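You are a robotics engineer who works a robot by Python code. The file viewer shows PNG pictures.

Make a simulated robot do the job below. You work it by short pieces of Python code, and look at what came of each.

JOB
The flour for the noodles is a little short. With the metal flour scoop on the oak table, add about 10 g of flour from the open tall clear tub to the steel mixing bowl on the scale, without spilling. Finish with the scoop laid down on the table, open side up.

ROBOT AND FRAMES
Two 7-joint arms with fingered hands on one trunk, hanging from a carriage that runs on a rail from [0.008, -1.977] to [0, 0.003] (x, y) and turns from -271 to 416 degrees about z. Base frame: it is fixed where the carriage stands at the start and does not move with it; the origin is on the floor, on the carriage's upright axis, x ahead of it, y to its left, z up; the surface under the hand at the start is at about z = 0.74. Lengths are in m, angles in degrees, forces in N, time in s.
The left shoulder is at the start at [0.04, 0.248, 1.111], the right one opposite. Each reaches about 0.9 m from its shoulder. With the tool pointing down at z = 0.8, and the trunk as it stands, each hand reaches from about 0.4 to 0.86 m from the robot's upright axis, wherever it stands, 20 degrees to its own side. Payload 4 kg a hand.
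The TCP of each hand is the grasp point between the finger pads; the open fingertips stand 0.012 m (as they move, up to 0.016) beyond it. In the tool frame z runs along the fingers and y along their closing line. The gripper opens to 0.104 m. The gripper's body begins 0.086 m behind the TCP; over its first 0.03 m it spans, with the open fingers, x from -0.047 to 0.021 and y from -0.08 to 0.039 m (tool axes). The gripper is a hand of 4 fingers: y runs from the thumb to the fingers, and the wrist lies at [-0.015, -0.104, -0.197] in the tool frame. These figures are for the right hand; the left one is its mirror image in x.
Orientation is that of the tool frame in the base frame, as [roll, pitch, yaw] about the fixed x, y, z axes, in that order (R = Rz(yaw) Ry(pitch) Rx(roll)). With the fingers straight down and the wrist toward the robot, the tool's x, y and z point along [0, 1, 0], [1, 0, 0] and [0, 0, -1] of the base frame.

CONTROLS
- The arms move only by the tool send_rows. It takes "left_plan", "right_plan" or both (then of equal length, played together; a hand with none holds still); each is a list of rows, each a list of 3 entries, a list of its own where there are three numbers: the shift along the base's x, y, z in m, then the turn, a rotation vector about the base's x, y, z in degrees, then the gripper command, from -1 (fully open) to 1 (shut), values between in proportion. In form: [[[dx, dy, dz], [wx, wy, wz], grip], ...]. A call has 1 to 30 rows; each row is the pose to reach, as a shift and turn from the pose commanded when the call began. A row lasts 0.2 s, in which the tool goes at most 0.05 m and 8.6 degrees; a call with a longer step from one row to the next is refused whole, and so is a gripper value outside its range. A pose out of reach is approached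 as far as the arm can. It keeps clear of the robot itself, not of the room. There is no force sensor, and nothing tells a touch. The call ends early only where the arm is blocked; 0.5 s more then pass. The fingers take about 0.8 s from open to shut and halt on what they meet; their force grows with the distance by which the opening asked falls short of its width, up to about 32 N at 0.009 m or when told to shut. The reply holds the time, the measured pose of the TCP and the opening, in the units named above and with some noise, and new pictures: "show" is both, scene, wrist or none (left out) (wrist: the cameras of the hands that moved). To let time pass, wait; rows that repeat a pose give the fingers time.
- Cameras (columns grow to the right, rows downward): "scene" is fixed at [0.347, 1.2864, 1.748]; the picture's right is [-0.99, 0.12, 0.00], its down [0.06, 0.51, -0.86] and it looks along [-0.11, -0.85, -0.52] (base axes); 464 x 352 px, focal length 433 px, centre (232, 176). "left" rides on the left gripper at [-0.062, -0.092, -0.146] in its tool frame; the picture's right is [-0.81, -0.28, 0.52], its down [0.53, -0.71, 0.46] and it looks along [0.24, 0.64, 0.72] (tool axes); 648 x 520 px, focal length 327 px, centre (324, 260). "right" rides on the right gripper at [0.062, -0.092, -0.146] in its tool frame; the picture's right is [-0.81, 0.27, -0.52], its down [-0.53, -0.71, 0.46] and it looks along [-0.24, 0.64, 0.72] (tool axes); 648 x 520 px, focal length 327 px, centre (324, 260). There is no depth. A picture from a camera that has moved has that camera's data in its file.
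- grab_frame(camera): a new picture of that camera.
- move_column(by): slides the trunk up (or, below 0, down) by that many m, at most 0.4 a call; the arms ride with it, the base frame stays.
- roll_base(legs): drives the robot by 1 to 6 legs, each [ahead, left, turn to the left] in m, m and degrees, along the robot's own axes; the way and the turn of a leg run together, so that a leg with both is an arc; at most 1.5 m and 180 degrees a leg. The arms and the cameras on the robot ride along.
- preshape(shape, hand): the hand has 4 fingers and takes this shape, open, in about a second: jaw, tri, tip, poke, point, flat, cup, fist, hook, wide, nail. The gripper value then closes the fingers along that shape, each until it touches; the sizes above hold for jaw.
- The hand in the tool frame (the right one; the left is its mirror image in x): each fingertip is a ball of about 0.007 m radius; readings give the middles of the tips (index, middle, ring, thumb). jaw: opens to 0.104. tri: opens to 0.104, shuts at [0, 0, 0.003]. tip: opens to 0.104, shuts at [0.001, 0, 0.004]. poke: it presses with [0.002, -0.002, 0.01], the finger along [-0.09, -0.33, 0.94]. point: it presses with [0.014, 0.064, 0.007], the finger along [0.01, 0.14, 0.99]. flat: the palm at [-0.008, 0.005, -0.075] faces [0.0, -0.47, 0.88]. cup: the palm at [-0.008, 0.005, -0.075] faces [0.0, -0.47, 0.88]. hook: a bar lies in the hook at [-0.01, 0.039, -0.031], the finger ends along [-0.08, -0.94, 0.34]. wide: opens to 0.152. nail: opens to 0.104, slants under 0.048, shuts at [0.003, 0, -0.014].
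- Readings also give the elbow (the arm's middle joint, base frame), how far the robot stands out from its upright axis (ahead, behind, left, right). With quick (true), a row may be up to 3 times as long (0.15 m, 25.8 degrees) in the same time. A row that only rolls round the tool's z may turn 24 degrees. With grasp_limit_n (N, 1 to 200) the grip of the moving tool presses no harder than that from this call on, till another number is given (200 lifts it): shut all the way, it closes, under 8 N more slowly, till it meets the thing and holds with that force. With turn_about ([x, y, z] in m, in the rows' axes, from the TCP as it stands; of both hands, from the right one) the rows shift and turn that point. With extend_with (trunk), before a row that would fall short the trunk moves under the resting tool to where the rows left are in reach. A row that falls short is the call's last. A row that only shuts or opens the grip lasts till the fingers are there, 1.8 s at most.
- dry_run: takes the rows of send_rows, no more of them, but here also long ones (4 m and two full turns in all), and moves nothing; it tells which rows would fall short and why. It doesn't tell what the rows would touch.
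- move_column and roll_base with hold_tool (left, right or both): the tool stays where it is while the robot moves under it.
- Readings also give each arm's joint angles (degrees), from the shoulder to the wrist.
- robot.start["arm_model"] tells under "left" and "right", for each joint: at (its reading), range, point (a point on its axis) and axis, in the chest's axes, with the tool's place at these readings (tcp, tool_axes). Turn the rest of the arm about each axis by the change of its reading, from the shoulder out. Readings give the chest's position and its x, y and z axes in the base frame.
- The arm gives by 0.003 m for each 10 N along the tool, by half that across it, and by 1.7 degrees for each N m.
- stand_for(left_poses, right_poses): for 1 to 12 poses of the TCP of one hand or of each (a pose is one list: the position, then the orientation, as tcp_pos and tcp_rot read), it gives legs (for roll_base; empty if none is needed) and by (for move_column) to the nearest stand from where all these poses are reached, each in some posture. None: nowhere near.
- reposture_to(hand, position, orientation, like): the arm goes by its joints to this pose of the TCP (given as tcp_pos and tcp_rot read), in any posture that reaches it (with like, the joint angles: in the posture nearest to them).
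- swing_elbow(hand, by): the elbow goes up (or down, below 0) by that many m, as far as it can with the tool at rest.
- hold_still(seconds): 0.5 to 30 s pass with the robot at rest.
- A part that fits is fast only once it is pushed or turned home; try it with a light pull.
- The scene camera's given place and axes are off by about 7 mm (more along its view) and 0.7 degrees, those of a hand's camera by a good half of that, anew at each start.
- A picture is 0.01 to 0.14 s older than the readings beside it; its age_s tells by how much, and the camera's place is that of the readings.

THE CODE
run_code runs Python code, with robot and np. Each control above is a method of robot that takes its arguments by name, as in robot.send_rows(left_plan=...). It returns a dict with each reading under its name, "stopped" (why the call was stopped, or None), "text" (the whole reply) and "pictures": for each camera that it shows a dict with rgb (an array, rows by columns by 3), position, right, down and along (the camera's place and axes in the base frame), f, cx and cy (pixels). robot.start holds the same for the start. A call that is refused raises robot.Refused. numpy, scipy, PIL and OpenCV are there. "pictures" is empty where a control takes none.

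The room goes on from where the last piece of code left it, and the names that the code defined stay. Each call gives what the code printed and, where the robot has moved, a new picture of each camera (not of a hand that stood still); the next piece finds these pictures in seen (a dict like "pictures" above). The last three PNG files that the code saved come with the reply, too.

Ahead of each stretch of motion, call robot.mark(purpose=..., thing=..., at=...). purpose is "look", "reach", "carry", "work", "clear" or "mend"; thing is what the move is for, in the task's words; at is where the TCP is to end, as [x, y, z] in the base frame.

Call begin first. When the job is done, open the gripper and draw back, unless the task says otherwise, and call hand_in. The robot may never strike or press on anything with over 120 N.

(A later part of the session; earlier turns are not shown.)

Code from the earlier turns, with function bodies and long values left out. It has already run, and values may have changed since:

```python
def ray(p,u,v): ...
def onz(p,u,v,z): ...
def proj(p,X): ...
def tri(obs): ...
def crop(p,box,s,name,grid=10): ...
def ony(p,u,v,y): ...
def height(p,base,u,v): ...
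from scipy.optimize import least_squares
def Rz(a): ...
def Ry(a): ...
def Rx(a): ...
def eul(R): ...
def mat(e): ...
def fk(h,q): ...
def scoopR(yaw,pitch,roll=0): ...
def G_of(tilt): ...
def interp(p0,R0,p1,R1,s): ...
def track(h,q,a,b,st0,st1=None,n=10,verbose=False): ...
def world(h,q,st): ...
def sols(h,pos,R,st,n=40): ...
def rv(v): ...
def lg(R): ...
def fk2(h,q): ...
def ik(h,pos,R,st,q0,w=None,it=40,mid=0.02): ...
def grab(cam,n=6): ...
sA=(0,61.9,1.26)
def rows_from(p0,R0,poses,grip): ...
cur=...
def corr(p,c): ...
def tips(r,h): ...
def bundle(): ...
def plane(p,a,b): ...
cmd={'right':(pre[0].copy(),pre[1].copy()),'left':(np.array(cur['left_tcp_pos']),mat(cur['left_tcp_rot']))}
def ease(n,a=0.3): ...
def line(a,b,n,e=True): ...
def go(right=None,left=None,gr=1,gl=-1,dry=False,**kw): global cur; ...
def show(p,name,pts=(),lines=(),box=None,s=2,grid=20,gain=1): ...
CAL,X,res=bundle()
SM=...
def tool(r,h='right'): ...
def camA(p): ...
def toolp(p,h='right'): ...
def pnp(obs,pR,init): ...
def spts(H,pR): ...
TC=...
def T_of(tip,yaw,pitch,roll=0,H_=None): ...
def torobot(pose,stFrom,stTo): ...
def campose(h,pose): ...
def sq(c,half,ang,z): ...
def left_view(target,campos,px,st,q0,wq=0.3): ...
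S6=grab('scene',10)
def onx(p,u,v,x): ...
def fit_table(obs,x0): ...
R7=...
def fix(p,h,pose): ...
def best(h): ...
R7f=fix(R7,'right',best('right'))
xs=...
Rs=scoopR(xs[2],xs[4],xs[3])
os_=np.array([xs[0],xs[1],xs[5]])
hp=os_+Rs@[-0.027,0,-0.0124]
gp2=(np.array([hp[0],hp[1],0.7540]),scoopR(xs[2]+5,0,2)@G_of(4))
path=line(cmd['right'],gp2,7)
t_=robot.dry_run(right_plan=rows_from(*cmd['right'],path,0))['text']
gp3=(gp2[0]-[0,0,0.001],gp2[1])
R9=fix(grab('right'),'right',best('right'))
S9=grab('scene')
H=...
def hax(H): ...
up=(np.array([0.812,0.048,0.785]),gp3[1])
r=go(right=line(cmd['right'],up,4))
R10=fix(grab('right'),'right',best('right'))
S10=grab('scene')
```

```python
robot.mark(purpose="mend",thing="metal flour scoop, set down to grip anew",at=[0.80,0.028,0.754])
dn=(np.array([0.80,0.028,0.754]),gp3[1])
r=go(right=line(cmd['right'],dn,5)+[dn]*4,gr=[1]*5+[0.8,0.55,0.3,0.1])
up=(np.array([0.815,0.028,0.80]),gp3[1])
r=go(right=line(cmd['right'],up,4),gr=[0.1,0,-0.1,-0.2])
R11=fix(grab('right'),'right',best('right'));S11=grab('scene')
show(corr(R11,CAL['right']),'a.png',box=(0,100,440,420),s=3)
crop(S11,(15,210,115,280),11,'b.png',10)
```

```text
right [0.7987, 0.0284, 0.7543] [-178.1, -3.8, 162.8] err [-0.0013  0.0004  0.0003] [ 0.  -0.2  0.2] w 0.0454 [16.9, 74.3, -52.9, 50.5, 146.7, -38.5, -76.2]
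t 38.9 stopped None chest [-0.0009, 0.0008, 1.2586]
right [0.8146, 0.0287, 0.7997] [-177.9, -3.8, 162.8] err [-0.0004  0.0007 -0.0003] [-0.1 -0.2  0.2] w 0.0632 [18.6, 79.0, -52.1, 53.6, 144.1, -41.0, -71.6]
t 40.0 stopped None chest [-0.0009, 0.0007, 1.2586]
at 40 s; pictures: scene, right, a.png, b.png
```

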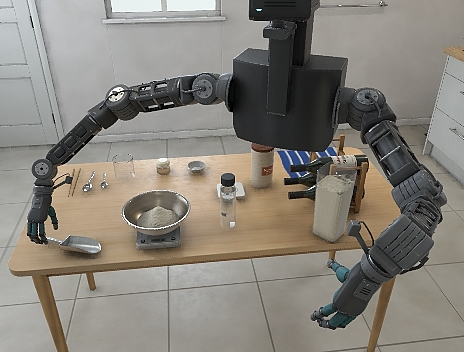

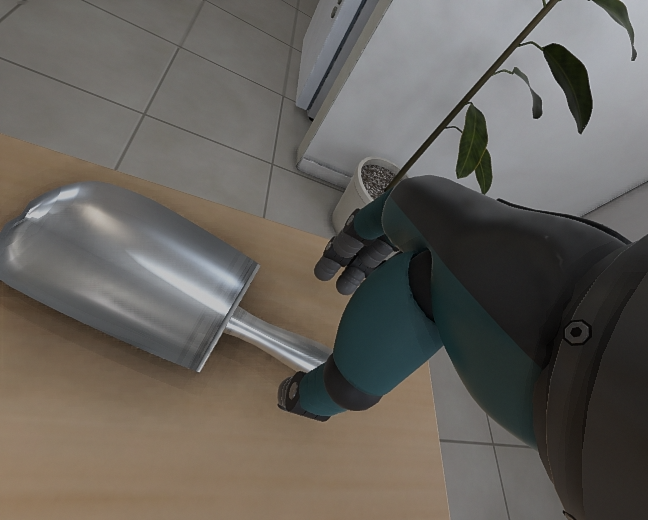

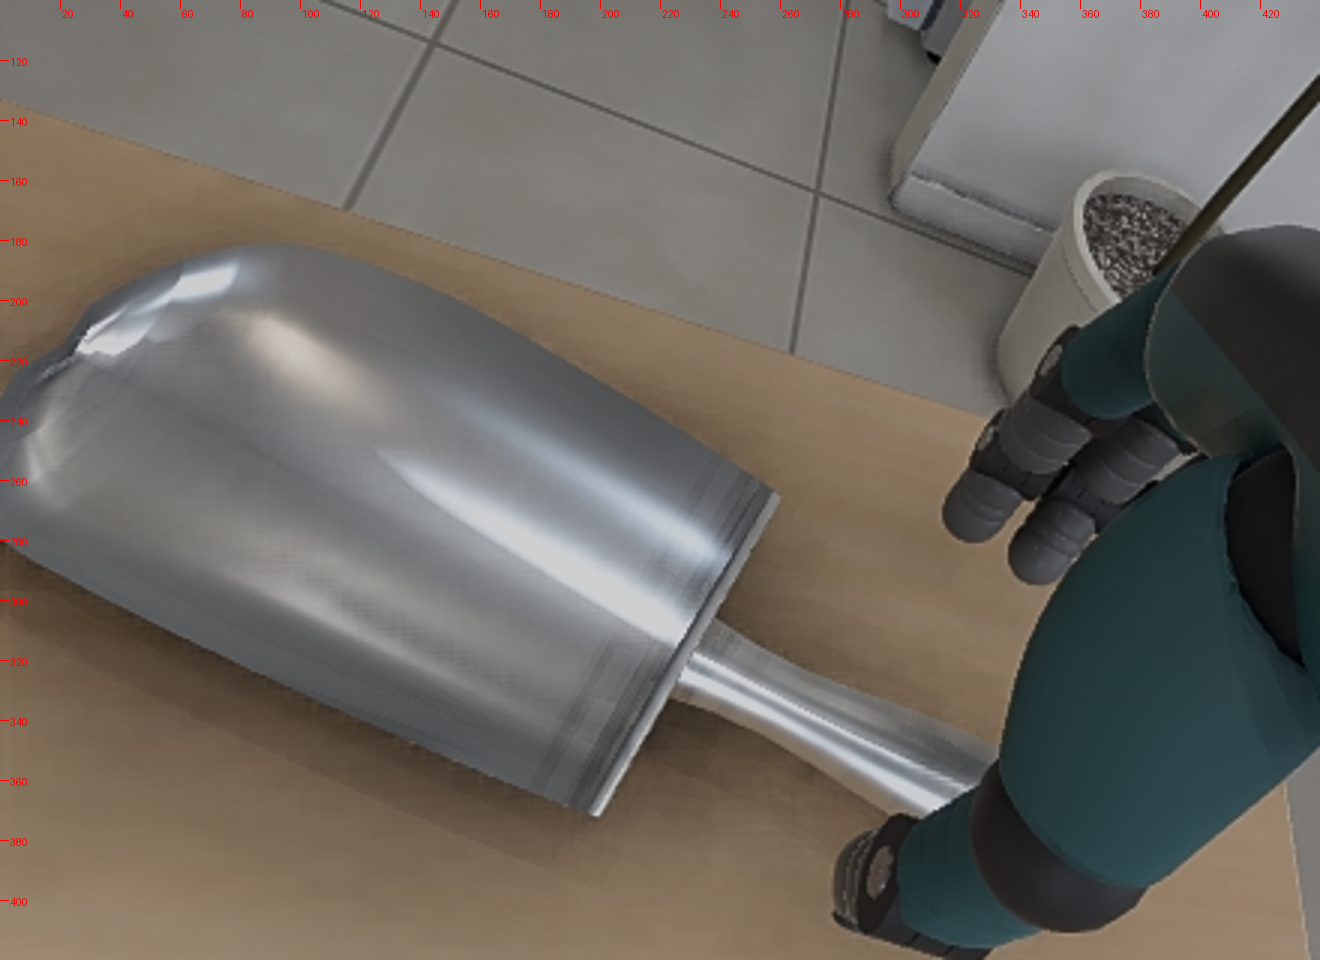

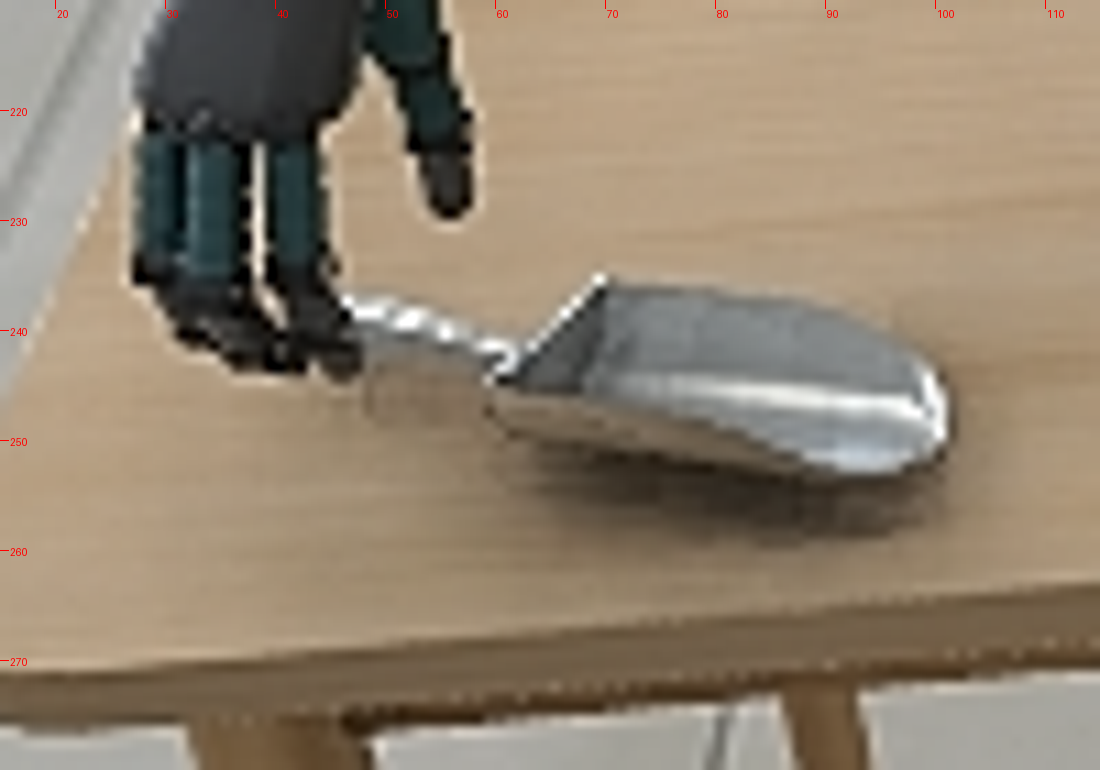

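```python
xs=fit_table([('right',R11,'c+',(259.5,264.5),.7),('right',R11,'c-',(199,371.5),.7),('right',R11,'tip',(22,213.5),1),('scene',S11,'c-',(69.5,235.5),.7),('scene',S11,'c+',(59.5,244.3),.7),('scene',S11,'tip',(100.5,249),1.5)],[0.77,0.04,165,-10,0,0.775])
Rs=scoopR(xs[2],xs[4],xs[3]);os_=np.array([xs[0],xs[1],xs[5]])
r=robot.preshape(shape='hook',hand='right');cur=r;print(r['text'])
R12=fix(grab('right'),'right',best('right'));S12=grab('scene');L12=grab('left')
show(corr(R12,CAL['right']),'a.png',pts=tips(r,'right'),s=2,gain=1.4)
crop(S12,(15,170,115,270),11,'b.png',10)
```

```text
[  0.7719   0.0323 162.8464 -12.5821  -0.4313   0.7748] [ 0.6 -0.3 -0.4 -0.  -0.3  0.3  0.2 -0.4 -0.7 -0.2 -0.4  1.2 -0.4 -0.5]
time: 41.6
left_tcp_pos: [0.0652, 0.6564, 1.0735]
left_tcp_rot: [-135.2, 26.2, 172.2]
left_gripper_width: 0.1035
left_shape: jaw
left_fingertips: [[-0.0063, 0.0582, 0.0036], [0.0107, 0.0583, 0.0035], [0.0282, 0.0592, -0.0002], [0.0003, -0.0588, 0.0024]]
left_joint angles: [63.3, 34.7, -36.5, 63.5, 78.5, -101.4, 37.2]
left_elbow: [-0.2253, 0.4612, 1.1536]
right_tcp_pos: [0.8144, 0.0289, 0.7993]
right_tcp_rot: [-178.0, -3.9, 162.7]
right_gripper_width: 0.0402
right_shape: hook
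right_fingertips: [[0.0084, 0.0336, -0.0155], [-0.0108, 0.0397, -0.0088], [-0.0281, 0.0316, -0.0158], [0.0488, 0.0498, -0.0434]]
right_joint angles: [18.6, 78.9, -52.1, 53.5, 144.2, -41.0, -71.6]
right_elbow: [0.5363, -0.1876, 1.1846]
trunk travel left (down, up): [-0.462, 0.301]
robot x, y, heading: [-0.001, 0.0, 61.9]
stands out: [0.692, 0.094, 0.497, 0.808]
chest position: [-0.0009, 0.0008, 1.2586]
chest axes: [[0.4715, 0.8819, 0.0], [-0.8819, 0.4715, 0.0], [0.0, 0.0, 1.0]]
at 42 s; pictures: scene, right, a.png, b.png
```

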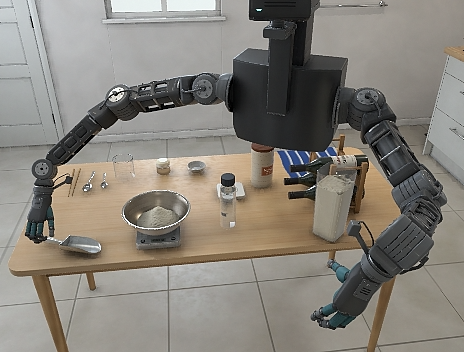

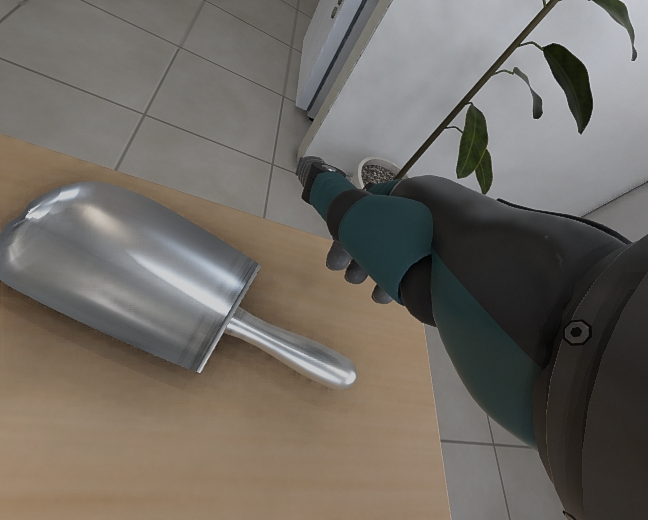

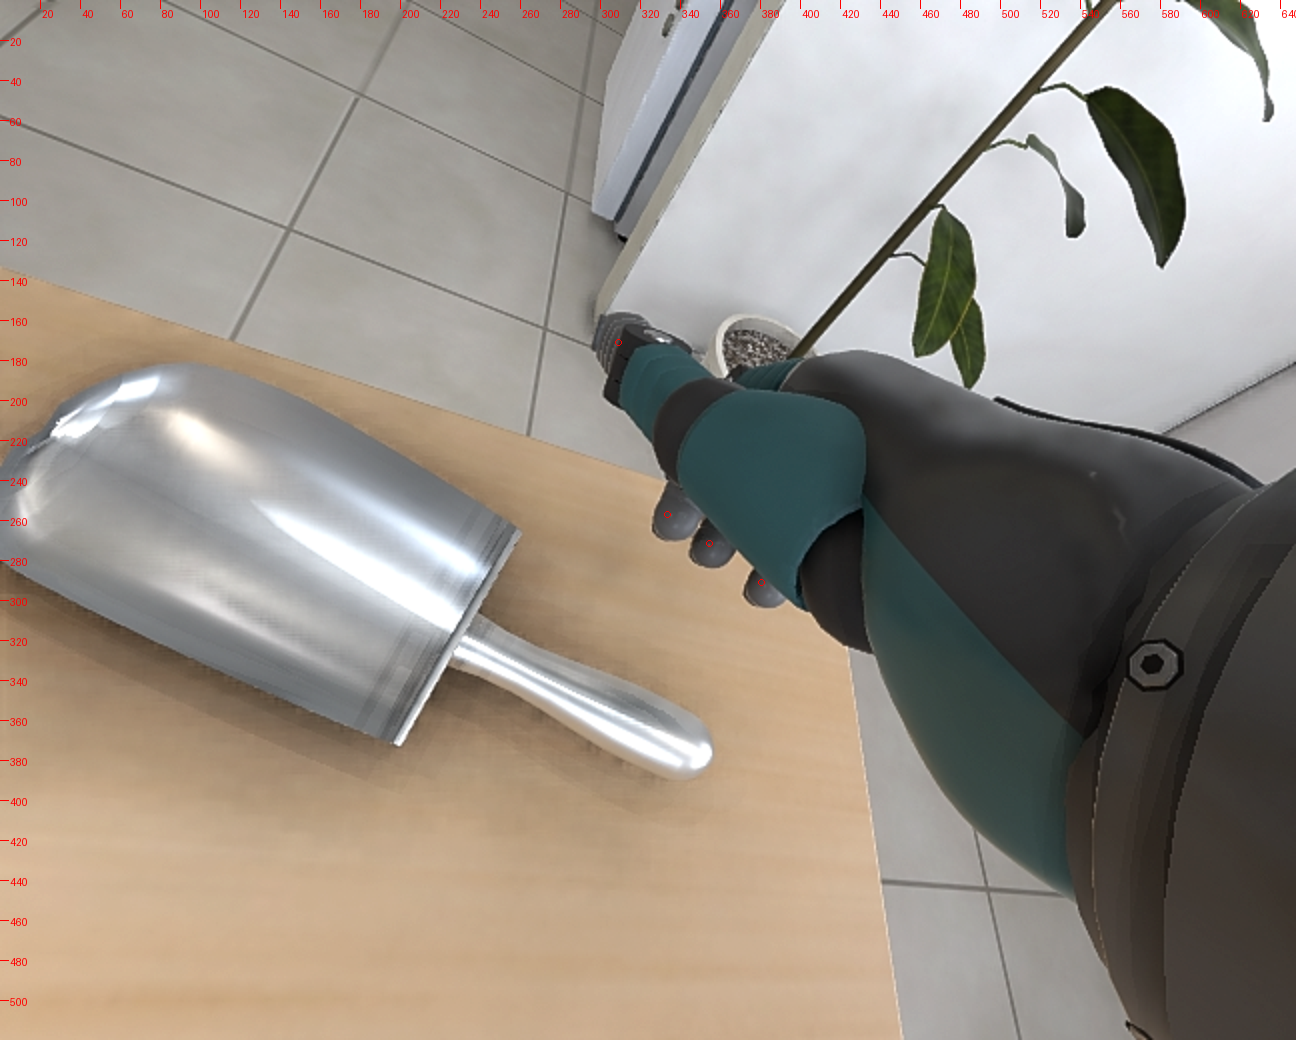

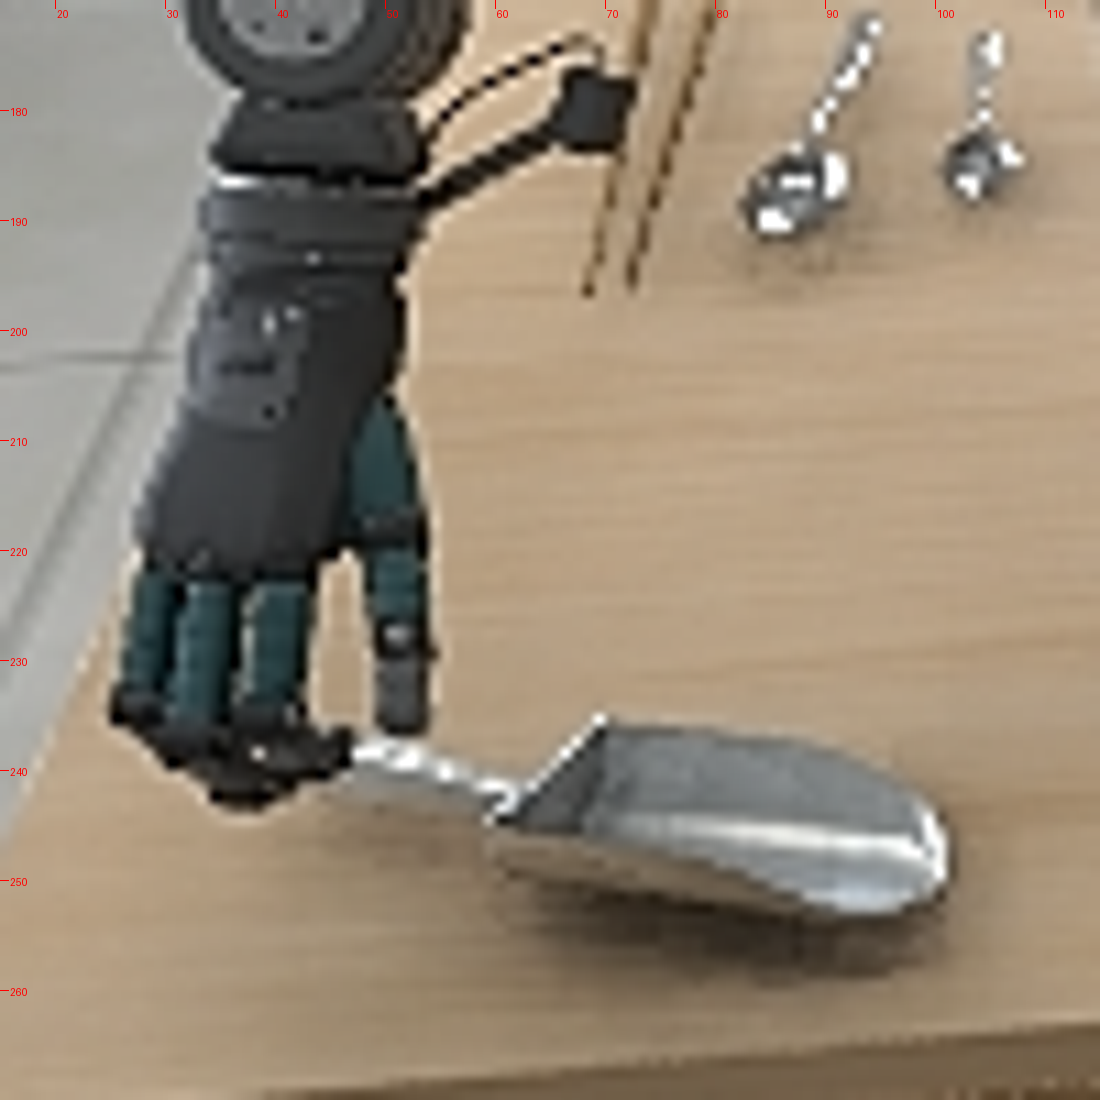

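```python
xs=fit_table([('right',R12,'c+',(260.5,266.3),.7),('right',R12,'c-',(199.3,372.3),.7),('right',R12,'tip',(22,213.5),1.5),('right',R12,'hend',(342.5,375.5),1.5),('scene',S12,'c-',(69.5,235.5),.7),('scene',S12,'c+',(59.5,244.3),.7),('scene',S12,'tip',(100.5,249),1.5)],xs)
Rs=scoopR(xs[2],xs[4],xs[3]);os_=np.array([xs[0],xs[1],xs[5]])
hk=np.array(cur['right_fingertips'])
hline=lambda x: os_+Rs@[x,0,-0.0151-0.0986*x]
def hookpose(phi,tilt,l,xpl=0.057,zmid=0.747):
    F=Rz(xs[2]);R=F@Ry(-tilt)@Rx(-phi)@np.diag([1,-1,-1.])
    # tool origin: plate (outer face, at handle height) at tool x = xpl, handle at lateral l, middle tip at zmid
    pl=hline(-0.001);lat=-F[:,1]
    A=np.array([R[:,0],lat,[0,0,1]]);b=np.array([R[:,0]@pl-xpl,lat@hline(-0.055)-l,zmid-(R@hk[1])[2]])
    return np.linalg.solve(A,b),R
qr=np.array(cur['right_joint angles'])
for phi,tilt in [(15,-5),(20,-5),(25,-5),(20,-8)]:
    g=hookpose(phi,tilt,0.005);q,e,er,pts=ik('right',*g,sA,qr,mid=0)
    T=(hk@g[1].T+g[0]-hline(-0.055))@Rz(xs[2])
    print(phi,tilt,g[0],q.round(0),round(e,4),'elb',pts[3].round(2),'wr',pts[5].round(3),np.linalg.norm(pts[5]-pts[1]).round(3));print(T)
    go(right=[g],dry=True)
print([ (hline(x)).round(4) for x in (-0.01,-0.05,-0.07)])
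Sc12=corr(S12,CAL['scene'])
crop(S12,(220,90,370,200),8,'a.png',10)
```

```text
[  0.7723   0.0318 162.3453 -10.6265  -0.5794   0.7752] [ 0.4 -0.7 -0.1  0.3  0.   0.6 -1.   0.   0.1 -1.1 -0.9 -0.  -0.5  1.  -0.6 -0.1]
15 -5 [0.8294 0.0102 0.7274] [   3.   63.  -29.   37.  164.  -41. -111.] 0.0 elb [ 0.5  -0.18  1.1 ] wr [ 0.784 -0.135  0.892] 0.661
[[ 0.0044 -0.0234 -0.0149]
 [-0.0152 -0.0311 -0.0181]
 [-0.032  -0.0214 -0.012 ]
 [ 0.0473 -0.0319  0.0126]]
every row is in reach
right fingertips at the last pose, as now bent (base frame): [[0.829, 0.041, 0.751], [0.848, 0.043, 0.746], [0.862, 0.028, 0.752], [0.789, 0.062, 0.778]]
20 -5 [0.8297 0.0102 0.7243] [   5.   58.  -25.   29.  164.  -48. -117.] 0.0 elb [ 0.5  -0.17  1.08] wr [ 0.781 -0.148  0.875] 0.67
[[ 0.0043 -0.0213 -0.0156]
 [-0.0152 -0.0293 -0.0181]
 [-0.0321 -0.0193 -0.0128]
 [ 0.0473 -0.027   0.0125]]
every row is in reach
right fingertips at the last pose, as now bent (base frame): [[0.828, 0.039, 0.75], [0.848, 0.041, 0.746], [0.862, 0.026, 0.752], [0.788, 0.057, 0.778]]
25 -5 [0.8299 0.0101 0.7214] [  17.   52.  -25.   10.  162.  -60. -123.] 0.0005 elb [ 0.5  -0.12  1.07] wr [ 0.778 -0.16   0.857] 0.679
[[ 0.0042 -0.0189 -0.0163]
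 [-0.0152 -0.0273 -0.0181]
 [-0.0322 -0.017  -0.0137]
 [ 0.0473 -0.0218  0.0122]]
every row is in reach
right fingertips at the last pose, as now bent (base frame): [[0.827, 0.036, 0.749], [0.847, 0.039, 0.746], [0.861, 0.024, 0.751], [0.786, 0.052, 0.778]]
20 -8 [0.8319 0.0094 0.7239] [   2.   59.  -21.   33.  164.  -44. -120.] 0.0 elb [ 0.49 -0.18  1.08] wr [ 0.776 -0.147  0.874] 0.665
[[ 0.0033 -0.0213 -0.0166]
 [-0.0163 -0.0293 -0.0181]
 [-0.0329 -0.0193 -0.0119]
 [ 0.0477 -0.027   0.0092]]
every row is in reach
right fingertips at the last pose, as now bent (base frame): [[0.829, 0.038, 0.749], [0.849, 0.041, 0.746], [0.863, 0.026, 0.753], [0.788, 0.057, 0.775]]
[array([0.7825, 0.0313, 0.7612]), array([0.8204, 0.0184, 0.7647]), array([0.8394, 0.012 , 0.7664])]
at 42 s; pictures: scene, a.png
```

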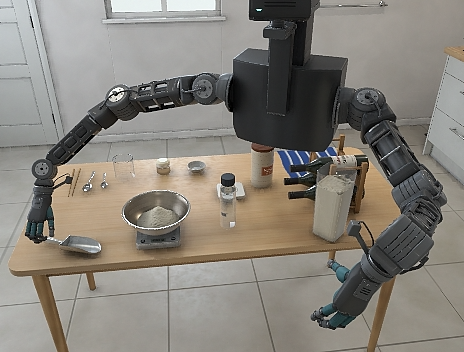

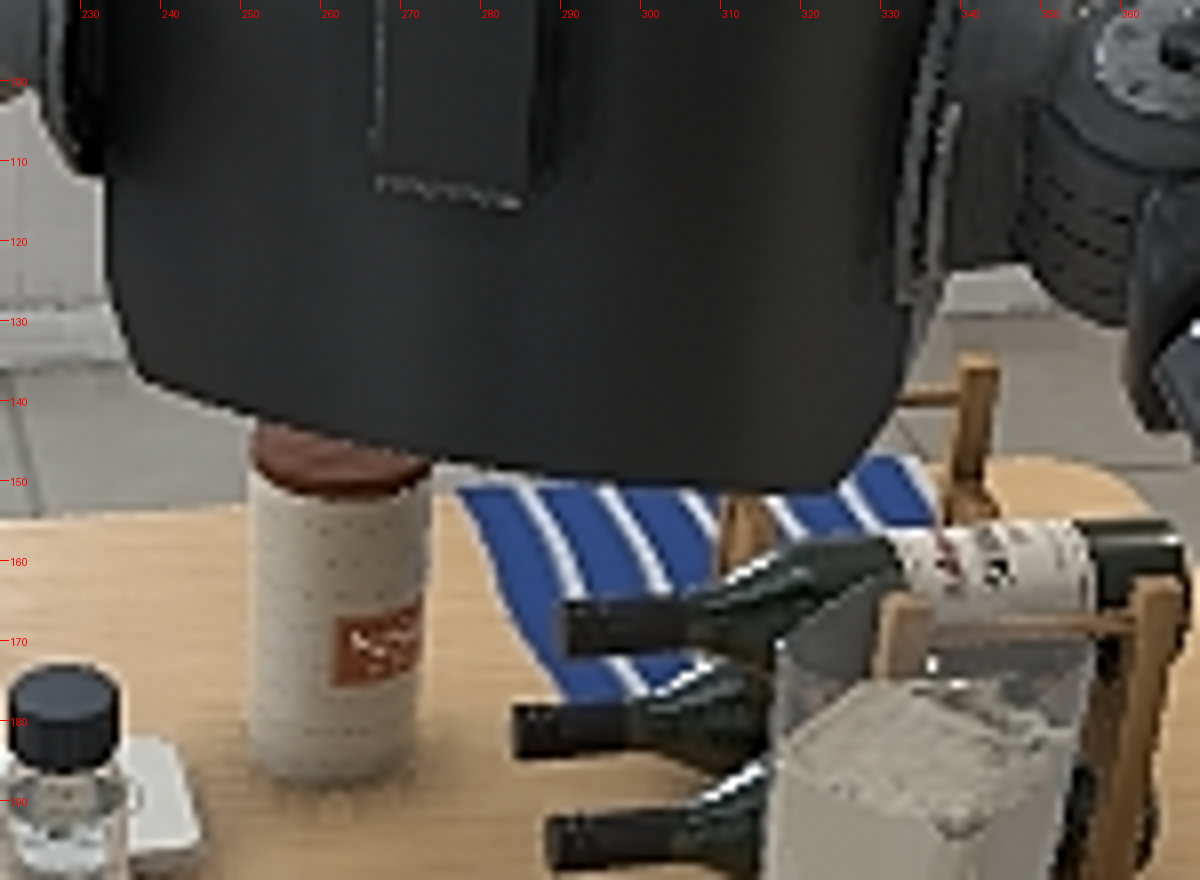

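```python
g1=hookpose(18,-6,0.002,0.058,0.7472);g2=hookpose(18,-6,0.015,0.058,0.7472)
path=[]
for s in ease(8):
    p,R=interp(*cmd['right'],*g1,s);p2,R2=interp(*cmd['right'],*g1,min(1,s*1.7));p[:2]=p2[:2];path.append((p,R2))
path+=line(g1,g2,3)
for p,R in path: print(((hk@R.T+p-hline(-0.055))@Rz(xs[2]))[[0,1,3]].round(3).tolist())
t_=robot.dry_run(right_plan=rows_from(*cmd['right'],path,-1))['text'];print(t_)
if t_.startswith('every row'):
    robot.mark(purpose="mend",thing="metal flour scoop, firmer grip",at=g2[0].tolist())
    r=go(right=path,gr=-1);print(r['right_fingertips'],tips(r,'right'))
    R13=fix(grab('right'),'right',best('right'));S13=grab('scene')
    show(corr(R13,CAL['right']),'a.png',pts=[os_+Rs@v for v in SM.values()]+list(tips(r,'right')),box=(0,60,460,380),s=3,gain=1.3)
    crop(S13,(15,200,115,280),11,'b.png',10)
```

```text
[[0.019, -0.041, 0.048], [0.001, -0.047, 0.04], [0.058, -0.057, 0.078]]
[[0.016, -0.038, 0.041], [-0.003, -0.044, 0.034], [0.056, -0.052, 0.071]]
[[0.011, -0.033, 0.031], [-0.008, -0.04, 0.026], [0.052, -0.044, 0.06]]
[[0.006, -0.028, 0.021], [-0.014, -0.036, 0.017], [0.048, -0.036, 0.048]]
[[0.003, -0.025, 0.008], [-0.017, -0.033, 0.006], [0.047, -0.032, 0.036]]
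[[0.003, -0.025, -0.004], [-0.017, -0.033, -0.007], [0.047, -0.032, 0.023]]
[[0.003, -0.025, -0.013], [-0.017, -0.033, -0.015], [0.047, -0.032, 0.014]]
[[0.003, -0.025, -0.015], [-0.017, -0.033, -0.018], [0.047, -0.032, 0.012]]
[[0.003, -0.022, -0.015], [-0.017, -0.03, -0.018], [0.047, -0.029, 0.012]]
[[0.003, -0.016, -0.015], [-0.017, -0.023, -0.018], [0.047, -0.022, 0.012]]
[[0.003, -0.012, -0.015], [-0.017, -0.02, -0.018], [0.047, -0.019, 0.012]]
every row is in reach
right fingertips at the last pose, as now bent (base frame): [[0.826, 0.03, 0.75], [0.846, 0.032, 0.746], [0.86, 0.017, 0.752], [0.786, 0.049, 0.777]]
right [0.8293, 0.0008, 0.7256] [161.8, 5.9, 162.5] err [0.0011 0.0007 0.0001] [0.2 0.  0.2] w 0.0402 [-0.9, 55.6, -5.9, 33.7, 144.6, -47.1, -110.5]
t 44.3 stopped None chest [0.0016, 0.001, 1.2602]
[[0.0081, 0.0331, -0.0163], [-0.0098, 0.0366, -0.0099], [-0.0281, 0.0298, -0.0172], [0.0487, 0.0483, -0.0423]] [[0.827  0.0292 0.7505]
 [0.8461 0.0287 0.7473]
 [0.8603 0.0151 0.754 ]
 [0.7875 0.0482 0.7756]]
at 44 s; pictures: scene, right, a.png, b.png
```

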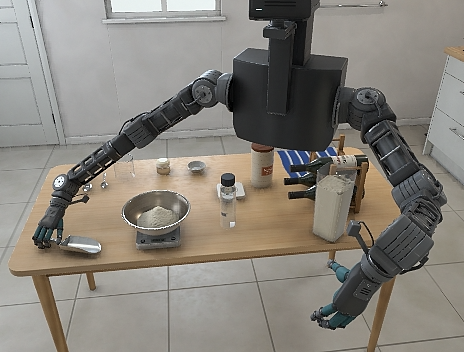

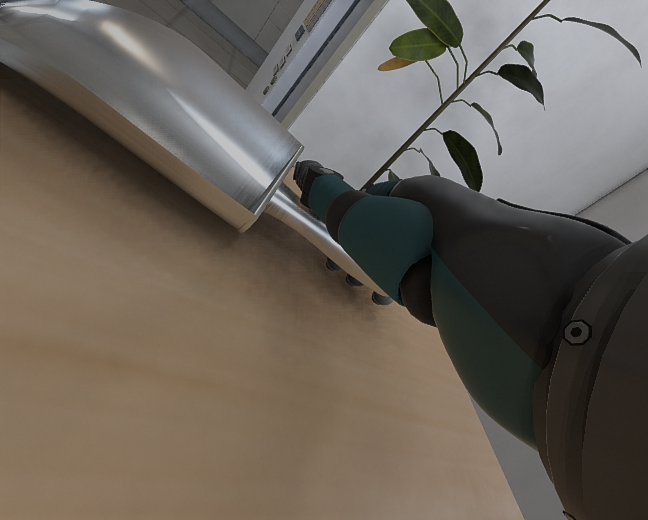

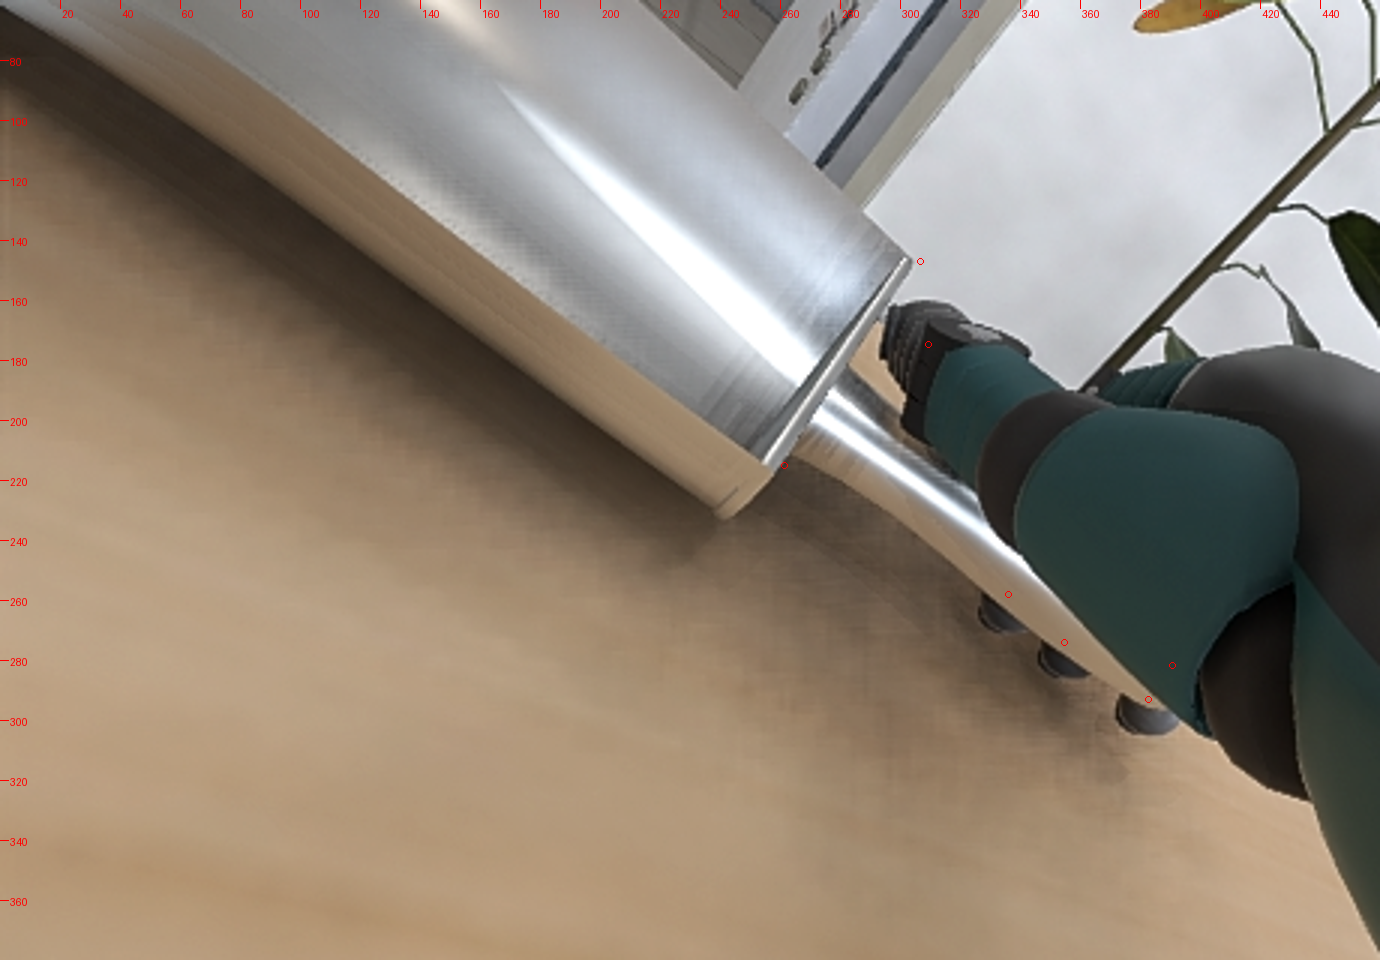

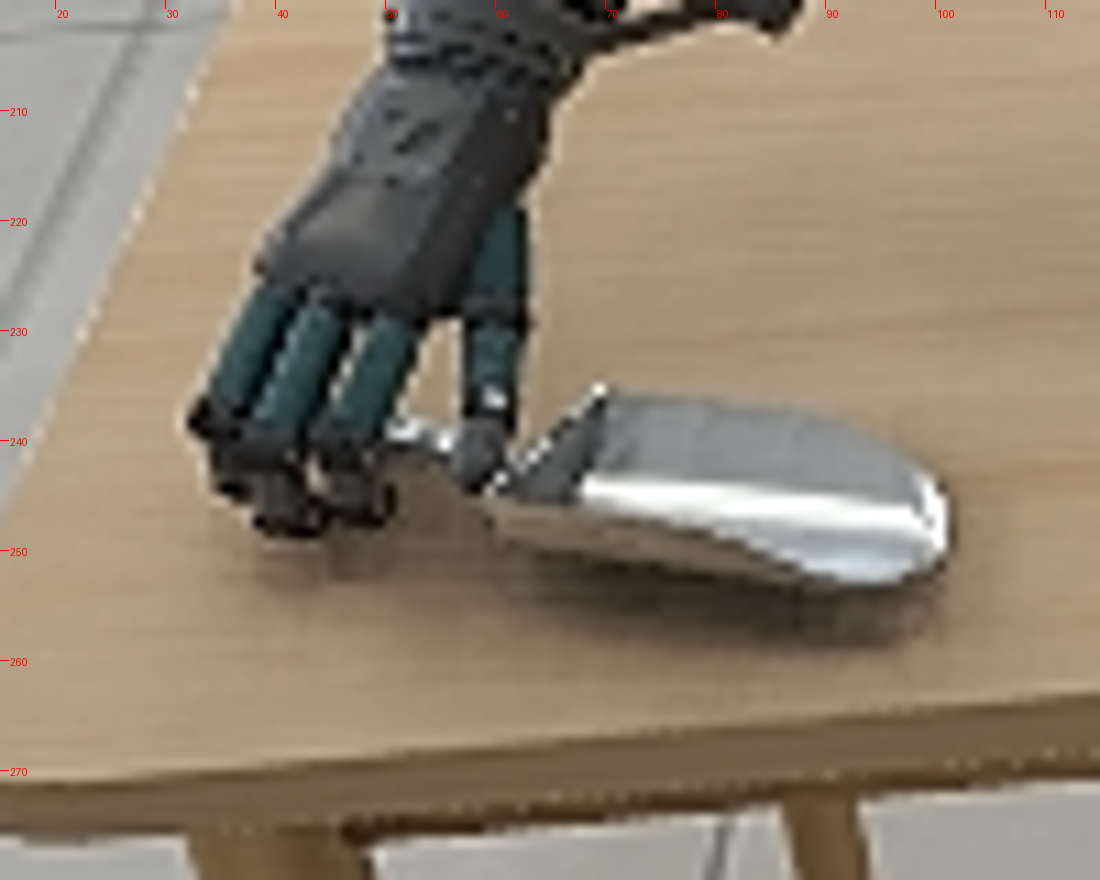

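```python
def snap(nm,H_=None):
    Rp=fix(grab('right',4),'right',best('right'));Sp=grab('scene',6)
    show(corr(Rp,CAL['right']),'a.png',pts=list(tips(cur,'right'))+([] if H_ is None else spts(H_,Rp)),box=(0,0,480,400),s=3,gain=1.3)
    c=proj(corr(Sp,CAL['scene']),cur['right_tcp_pos'])[0].round().astype(int)
    crop(Sp,(c[0]-30,c[1]-45,c[0]+70,c[1]+35),11,'b.png',10)
    return Rp,Sp
r=go(right=[g2]*4,gr=[-0.8,-0.6,-0.4,-0.2],grasp_limit_n=200);print(r['right_fingertips'],(tips(r,'right')-hline(-0.055))@Rz(xs[2]))
R14,S14=snap('')
```

```text
right [0.8291, 0.0007, 0.7251] [161.9, 5.7, 162.7] err [ 0.0009  0.0006 -0.0004] [0.2 0.3 0.4] w 0.024 [-0.8, 55.6, -6.1, 33.6, 144.6, -47.0, -110.4]
t 45.8 stopped None chest [0.0015, 0.001, 1.2602]
[[0.0084, 0.0128, -0.0295], [-0.0099, 0.0159, -0.0248], [-0.0267, 0.0122, -0.0278], [0.0382, 0.0531, -0.043]] [[ 0.0029  0.0112 -0.009 ]
 [-0.0156  0.0067 -0.0107]
 [-0.0322  0.0111 -0.0073]
 [ 0.0353 -0.0227  0.0133]]
at 46 s; pictures: scene, right, a.png, b.png
```

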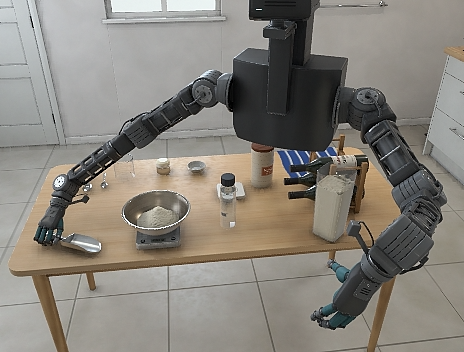

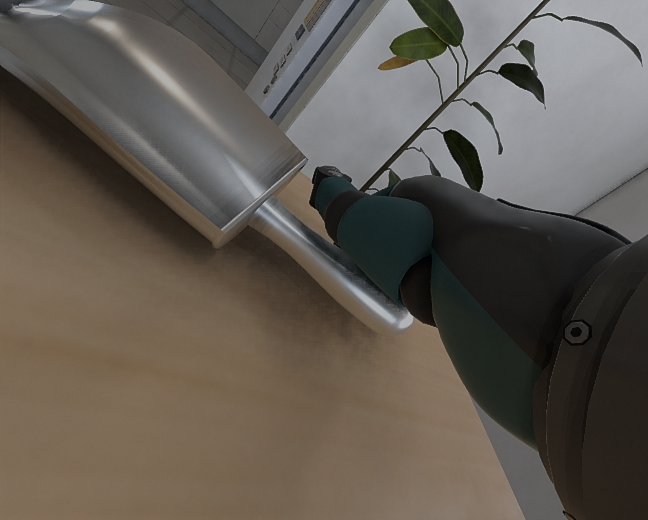

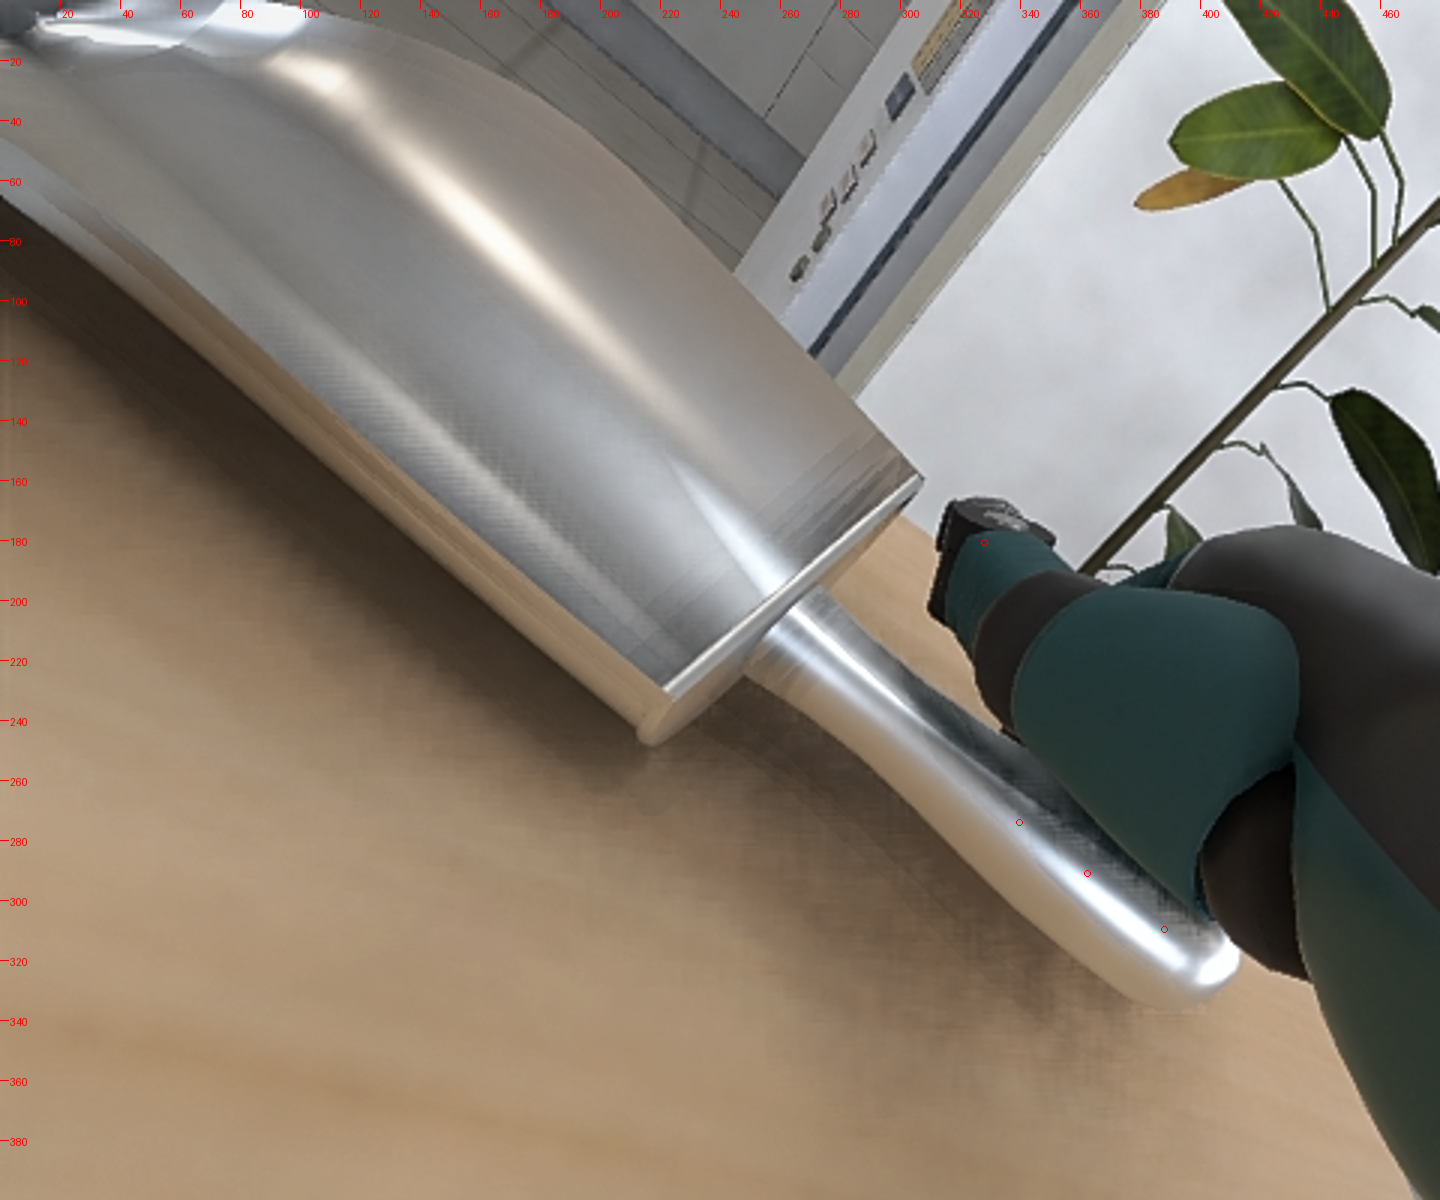

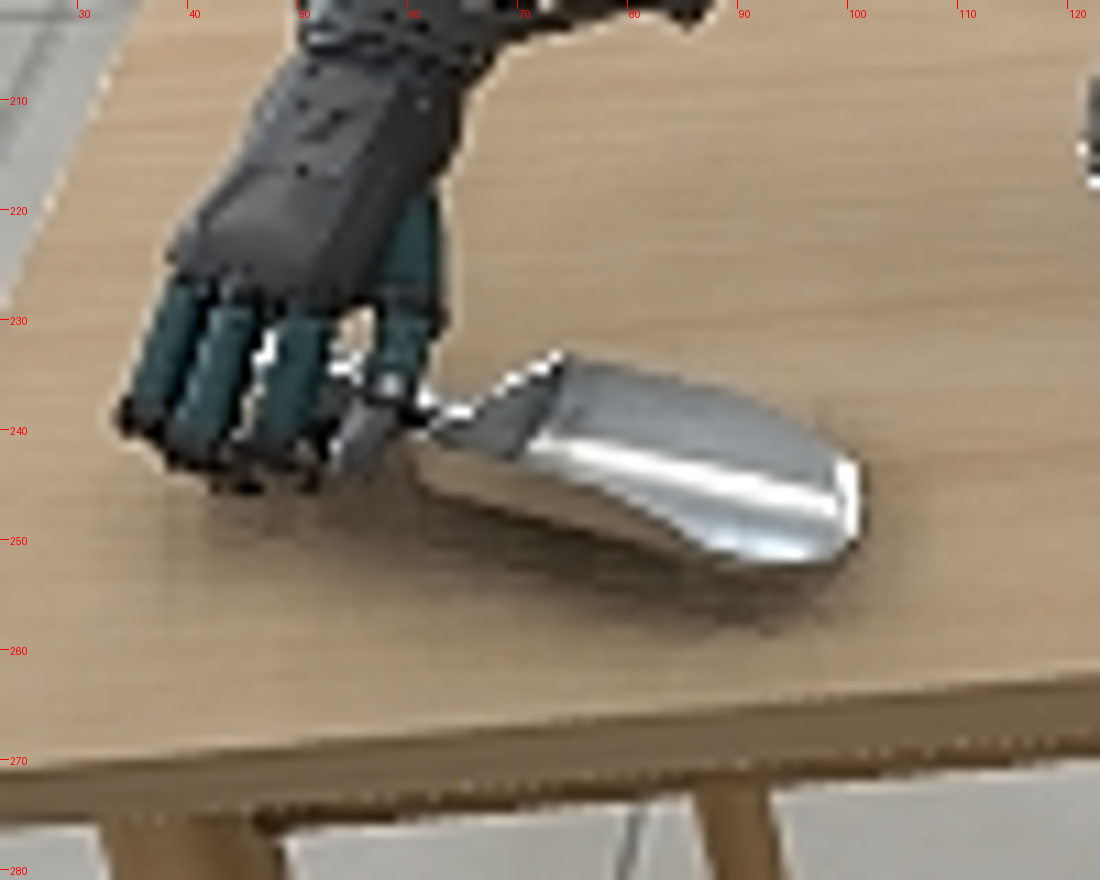

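```python
xs0=xs.copy()
def fit_table(obs,x0,sp=1.0,sz=0.001):
    def f(x):
        R=scoopR(x[2],x[4],x[3]);t=np.array([x[0],x[1],x[5]])
        return np.concatenate([(proj(corr(p,CAL[c]),t+R@SM[n])[0]-uv)/s for c,p,n,uv,s in obs]+[[x[4]/sp,(x[5]-0.7753)/sz]])
    rr=least_squares(f,x0,x_scale=[.001,.001,1,1,1,.001]);print(rr.x,rr.fun.round(1));return rr.x
x13=fit_table([('right',R13,'c+',(304,146.5),.7),('right',R13,'c-',(255.5,215),.7),('scene',S13,'c-',(69.5,235.5),.7),('scene',S13,'c+',(59.3,244.3),.7),('scene',S13,'tip',(100.5,249),1.5)],xs)
xs=fit_table([('right',R14,'c+',(307.5,159.5),.7),('right',R14,'c-',(222.5,231.5),.7),('right',R14,'hend',(395,318),2),('right',R14,'tip',(-2,2),10),('scene',S14,'c-',(73.5,233.5),.7),('scene',S14,'c+',(60.5,239.8),1),('scene',S14,'tip',(100.5,248.5),1.5)],xs,3,0.004)
Rs=scoopR(xs[2],xs[4],xs[3]);os_=np.array([xs[0],xs[1],xs[5]])
pt,Rt=best('right')
for x in (-0.01,-0.05,-0.07): print(hline(x),(hline(x)-pt)@Rt)
print({k:((os_+Rs@v-pt)@Rt).round(4) for k,v in SM.items()})
```

```text
[  0.7704   0.0314 162.1442 -11.1353  -0.4633   0.7744] [ 0.1 -0.2  0.2  0.   1.  -0.9  0.2 -0.1 -0.2  1.2 -0.5 -0.9]
[  0.7636   0.0125 153.3034 -14.9132   0.4008   0.7743] [-0.1 -0.3  0.4  0.2 -1.   0.2  0.6  0.5  1.4 -1.7  0.8 -0.  -0.7  1.9  0.1 -0.3]
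[0.7742 0.0113 0.7607] [ 0.0512  0.007  -0.0407]
[ 0.8095 -0.0076  0.7648] [ 0.0117 -0.0001 -0.043 ]
[ 0.8271 -0.017   0.7669] [-0.008  -0.0036 -0.0442]
{'c+': array([ 0.0541,  0.044 , -0.0528]), 'c-': array([ 0.0666, -0.0248, -0.0575]), 'tip': array([ 0.1895,  0.0315, -0.0324]), 'hend': array([-0.0182, -0.0054, -0.0448])}
at 46 s; pictures: none, as the robot has not moved
```

```python
hk40=np.array(cur['right_fingertips'])
xs[3]=-11.5;Rs=scoopR(xs[2],0,xs[3]);os_=np.array([xs[0],xs[1],0.775])
g3=hookpose(3,-2,0.011,0.058,0.7485);g4=hookpose(3,-2,0.013,0.058,0.7415)
path=[g2]+line(g2,g3,6)+line(g3,g4,2)
gs=[-0.6,-1]+[-1]*7
for (p,R),g in zip(path,gs):
    t=hk+(hk40-hk)*(g+1)/0.8
    print(((t@R.T+p-hline(-0.055))@Rz(xs[2])).round(3).tolist())
t_=robot.dry_run(right_plan=rows_from(*cmd['right'],path,gs))['text'];print(t_)
if t_.startswith('every row'):
    r=go(right=path,gr=gs);print(r['right_fingertips'],tips(r,'right'),(tips(r,'right')-hline(-0.055))@Rz(xs[2]),sep='\n')
    R15,S15=snap('')
```

```text
[[0.005, -0.029, -0.012], [-0.013, -0.038, -0.014], [-0.03, -0.034, -0.01], [0.046, -0.043, 0.012]]
[[0.007, -0.04, -0.015], [-0.012, -0.05, -0.018], [-0.03, -0.043, -0.012], [0.051, -0.041, 0.012]]
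[[0.006, -0.036, -0.014], [-0.012, -0.046, -0.018], [-0.03, -0.039, -0.012], [0.05, -0.04, 0.013]]
[[0.006, -0.032, -0.013], [-0.013, -0.041, -0.018], [-0.031, -0.033, -0.011], [0.049, -0.039, 0.014]]
[[0.005, -0.027, -0.012], [-0.014, -0.035, -0.017], [-0.032, -0.027, -0.01], [0.047, -0.038, 0.015]]
[[0.004, -0.023, -0.012], [-0.015, -0.03, -0.017], [-0.032, -0.021, -0.01], [0.046, -0.037, 0.016]]
[[0.004, -0.022, -0.011], [-0.015, -0.028, -0.017], [-0.032, -0.02, -0.01], [0.046, -0.036, 0.016]]
[[0.004, -0.021, -0.015], [-0.015, -0.027, -0.021], [-0.032, -0.019, -0.013], [0.045, -0.035, 0.012]]
[[0.004, -0.02, -0.018], [-0.015, -0.026, -0.024], [-0.033, -0.018, -0.017], [0.045, -0.034, 0.009]]
every row is in reach
right fingertips at the last pose, as now bent (base frame): [[0.81, -0.009, 0.76], [0.827, -0.015, 0.756], [0.84, -0.027, 0.76], [0.799, 0.039, 0.775]]
right [0.8138, -0.021, 0.7318] [176.6, 2.1, 153.4] err [0.0015 0.0033 0.0015] [ 0.3 -0.3  0.1] w 0.0396 [-15.6, 67.7, -11.9, 54.0, 137.3, -29.3, -77.1]
t 48.6 stopped None chest [0.0019, 0.0011, 1.2601]
[[0.0081, 0.0337, -0.0167], [-0.0102, 0.0362, -0.0115], [-0.0281, 0.0312, -0.0161], [0.0511, 0.0484, -0.0423]]
[[ 0.8206  0.0121  0.7502]
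 [ 0.8383  0.0064  0.7458]
 [ 0.8518 -0.0063  0.7507]
 [ 0.7872  0.0436  0.775 ]]
[[ 0.0039 -0.0233 -0.0154]
 [-0.0146 -0.0261 -0.0197]
 [-0.0323 -0.0209 -0.0148]
 [ 0.0479 -0.0364  0.0095]]
at 49 s; pictures: scene, right, a.png, b.png
```

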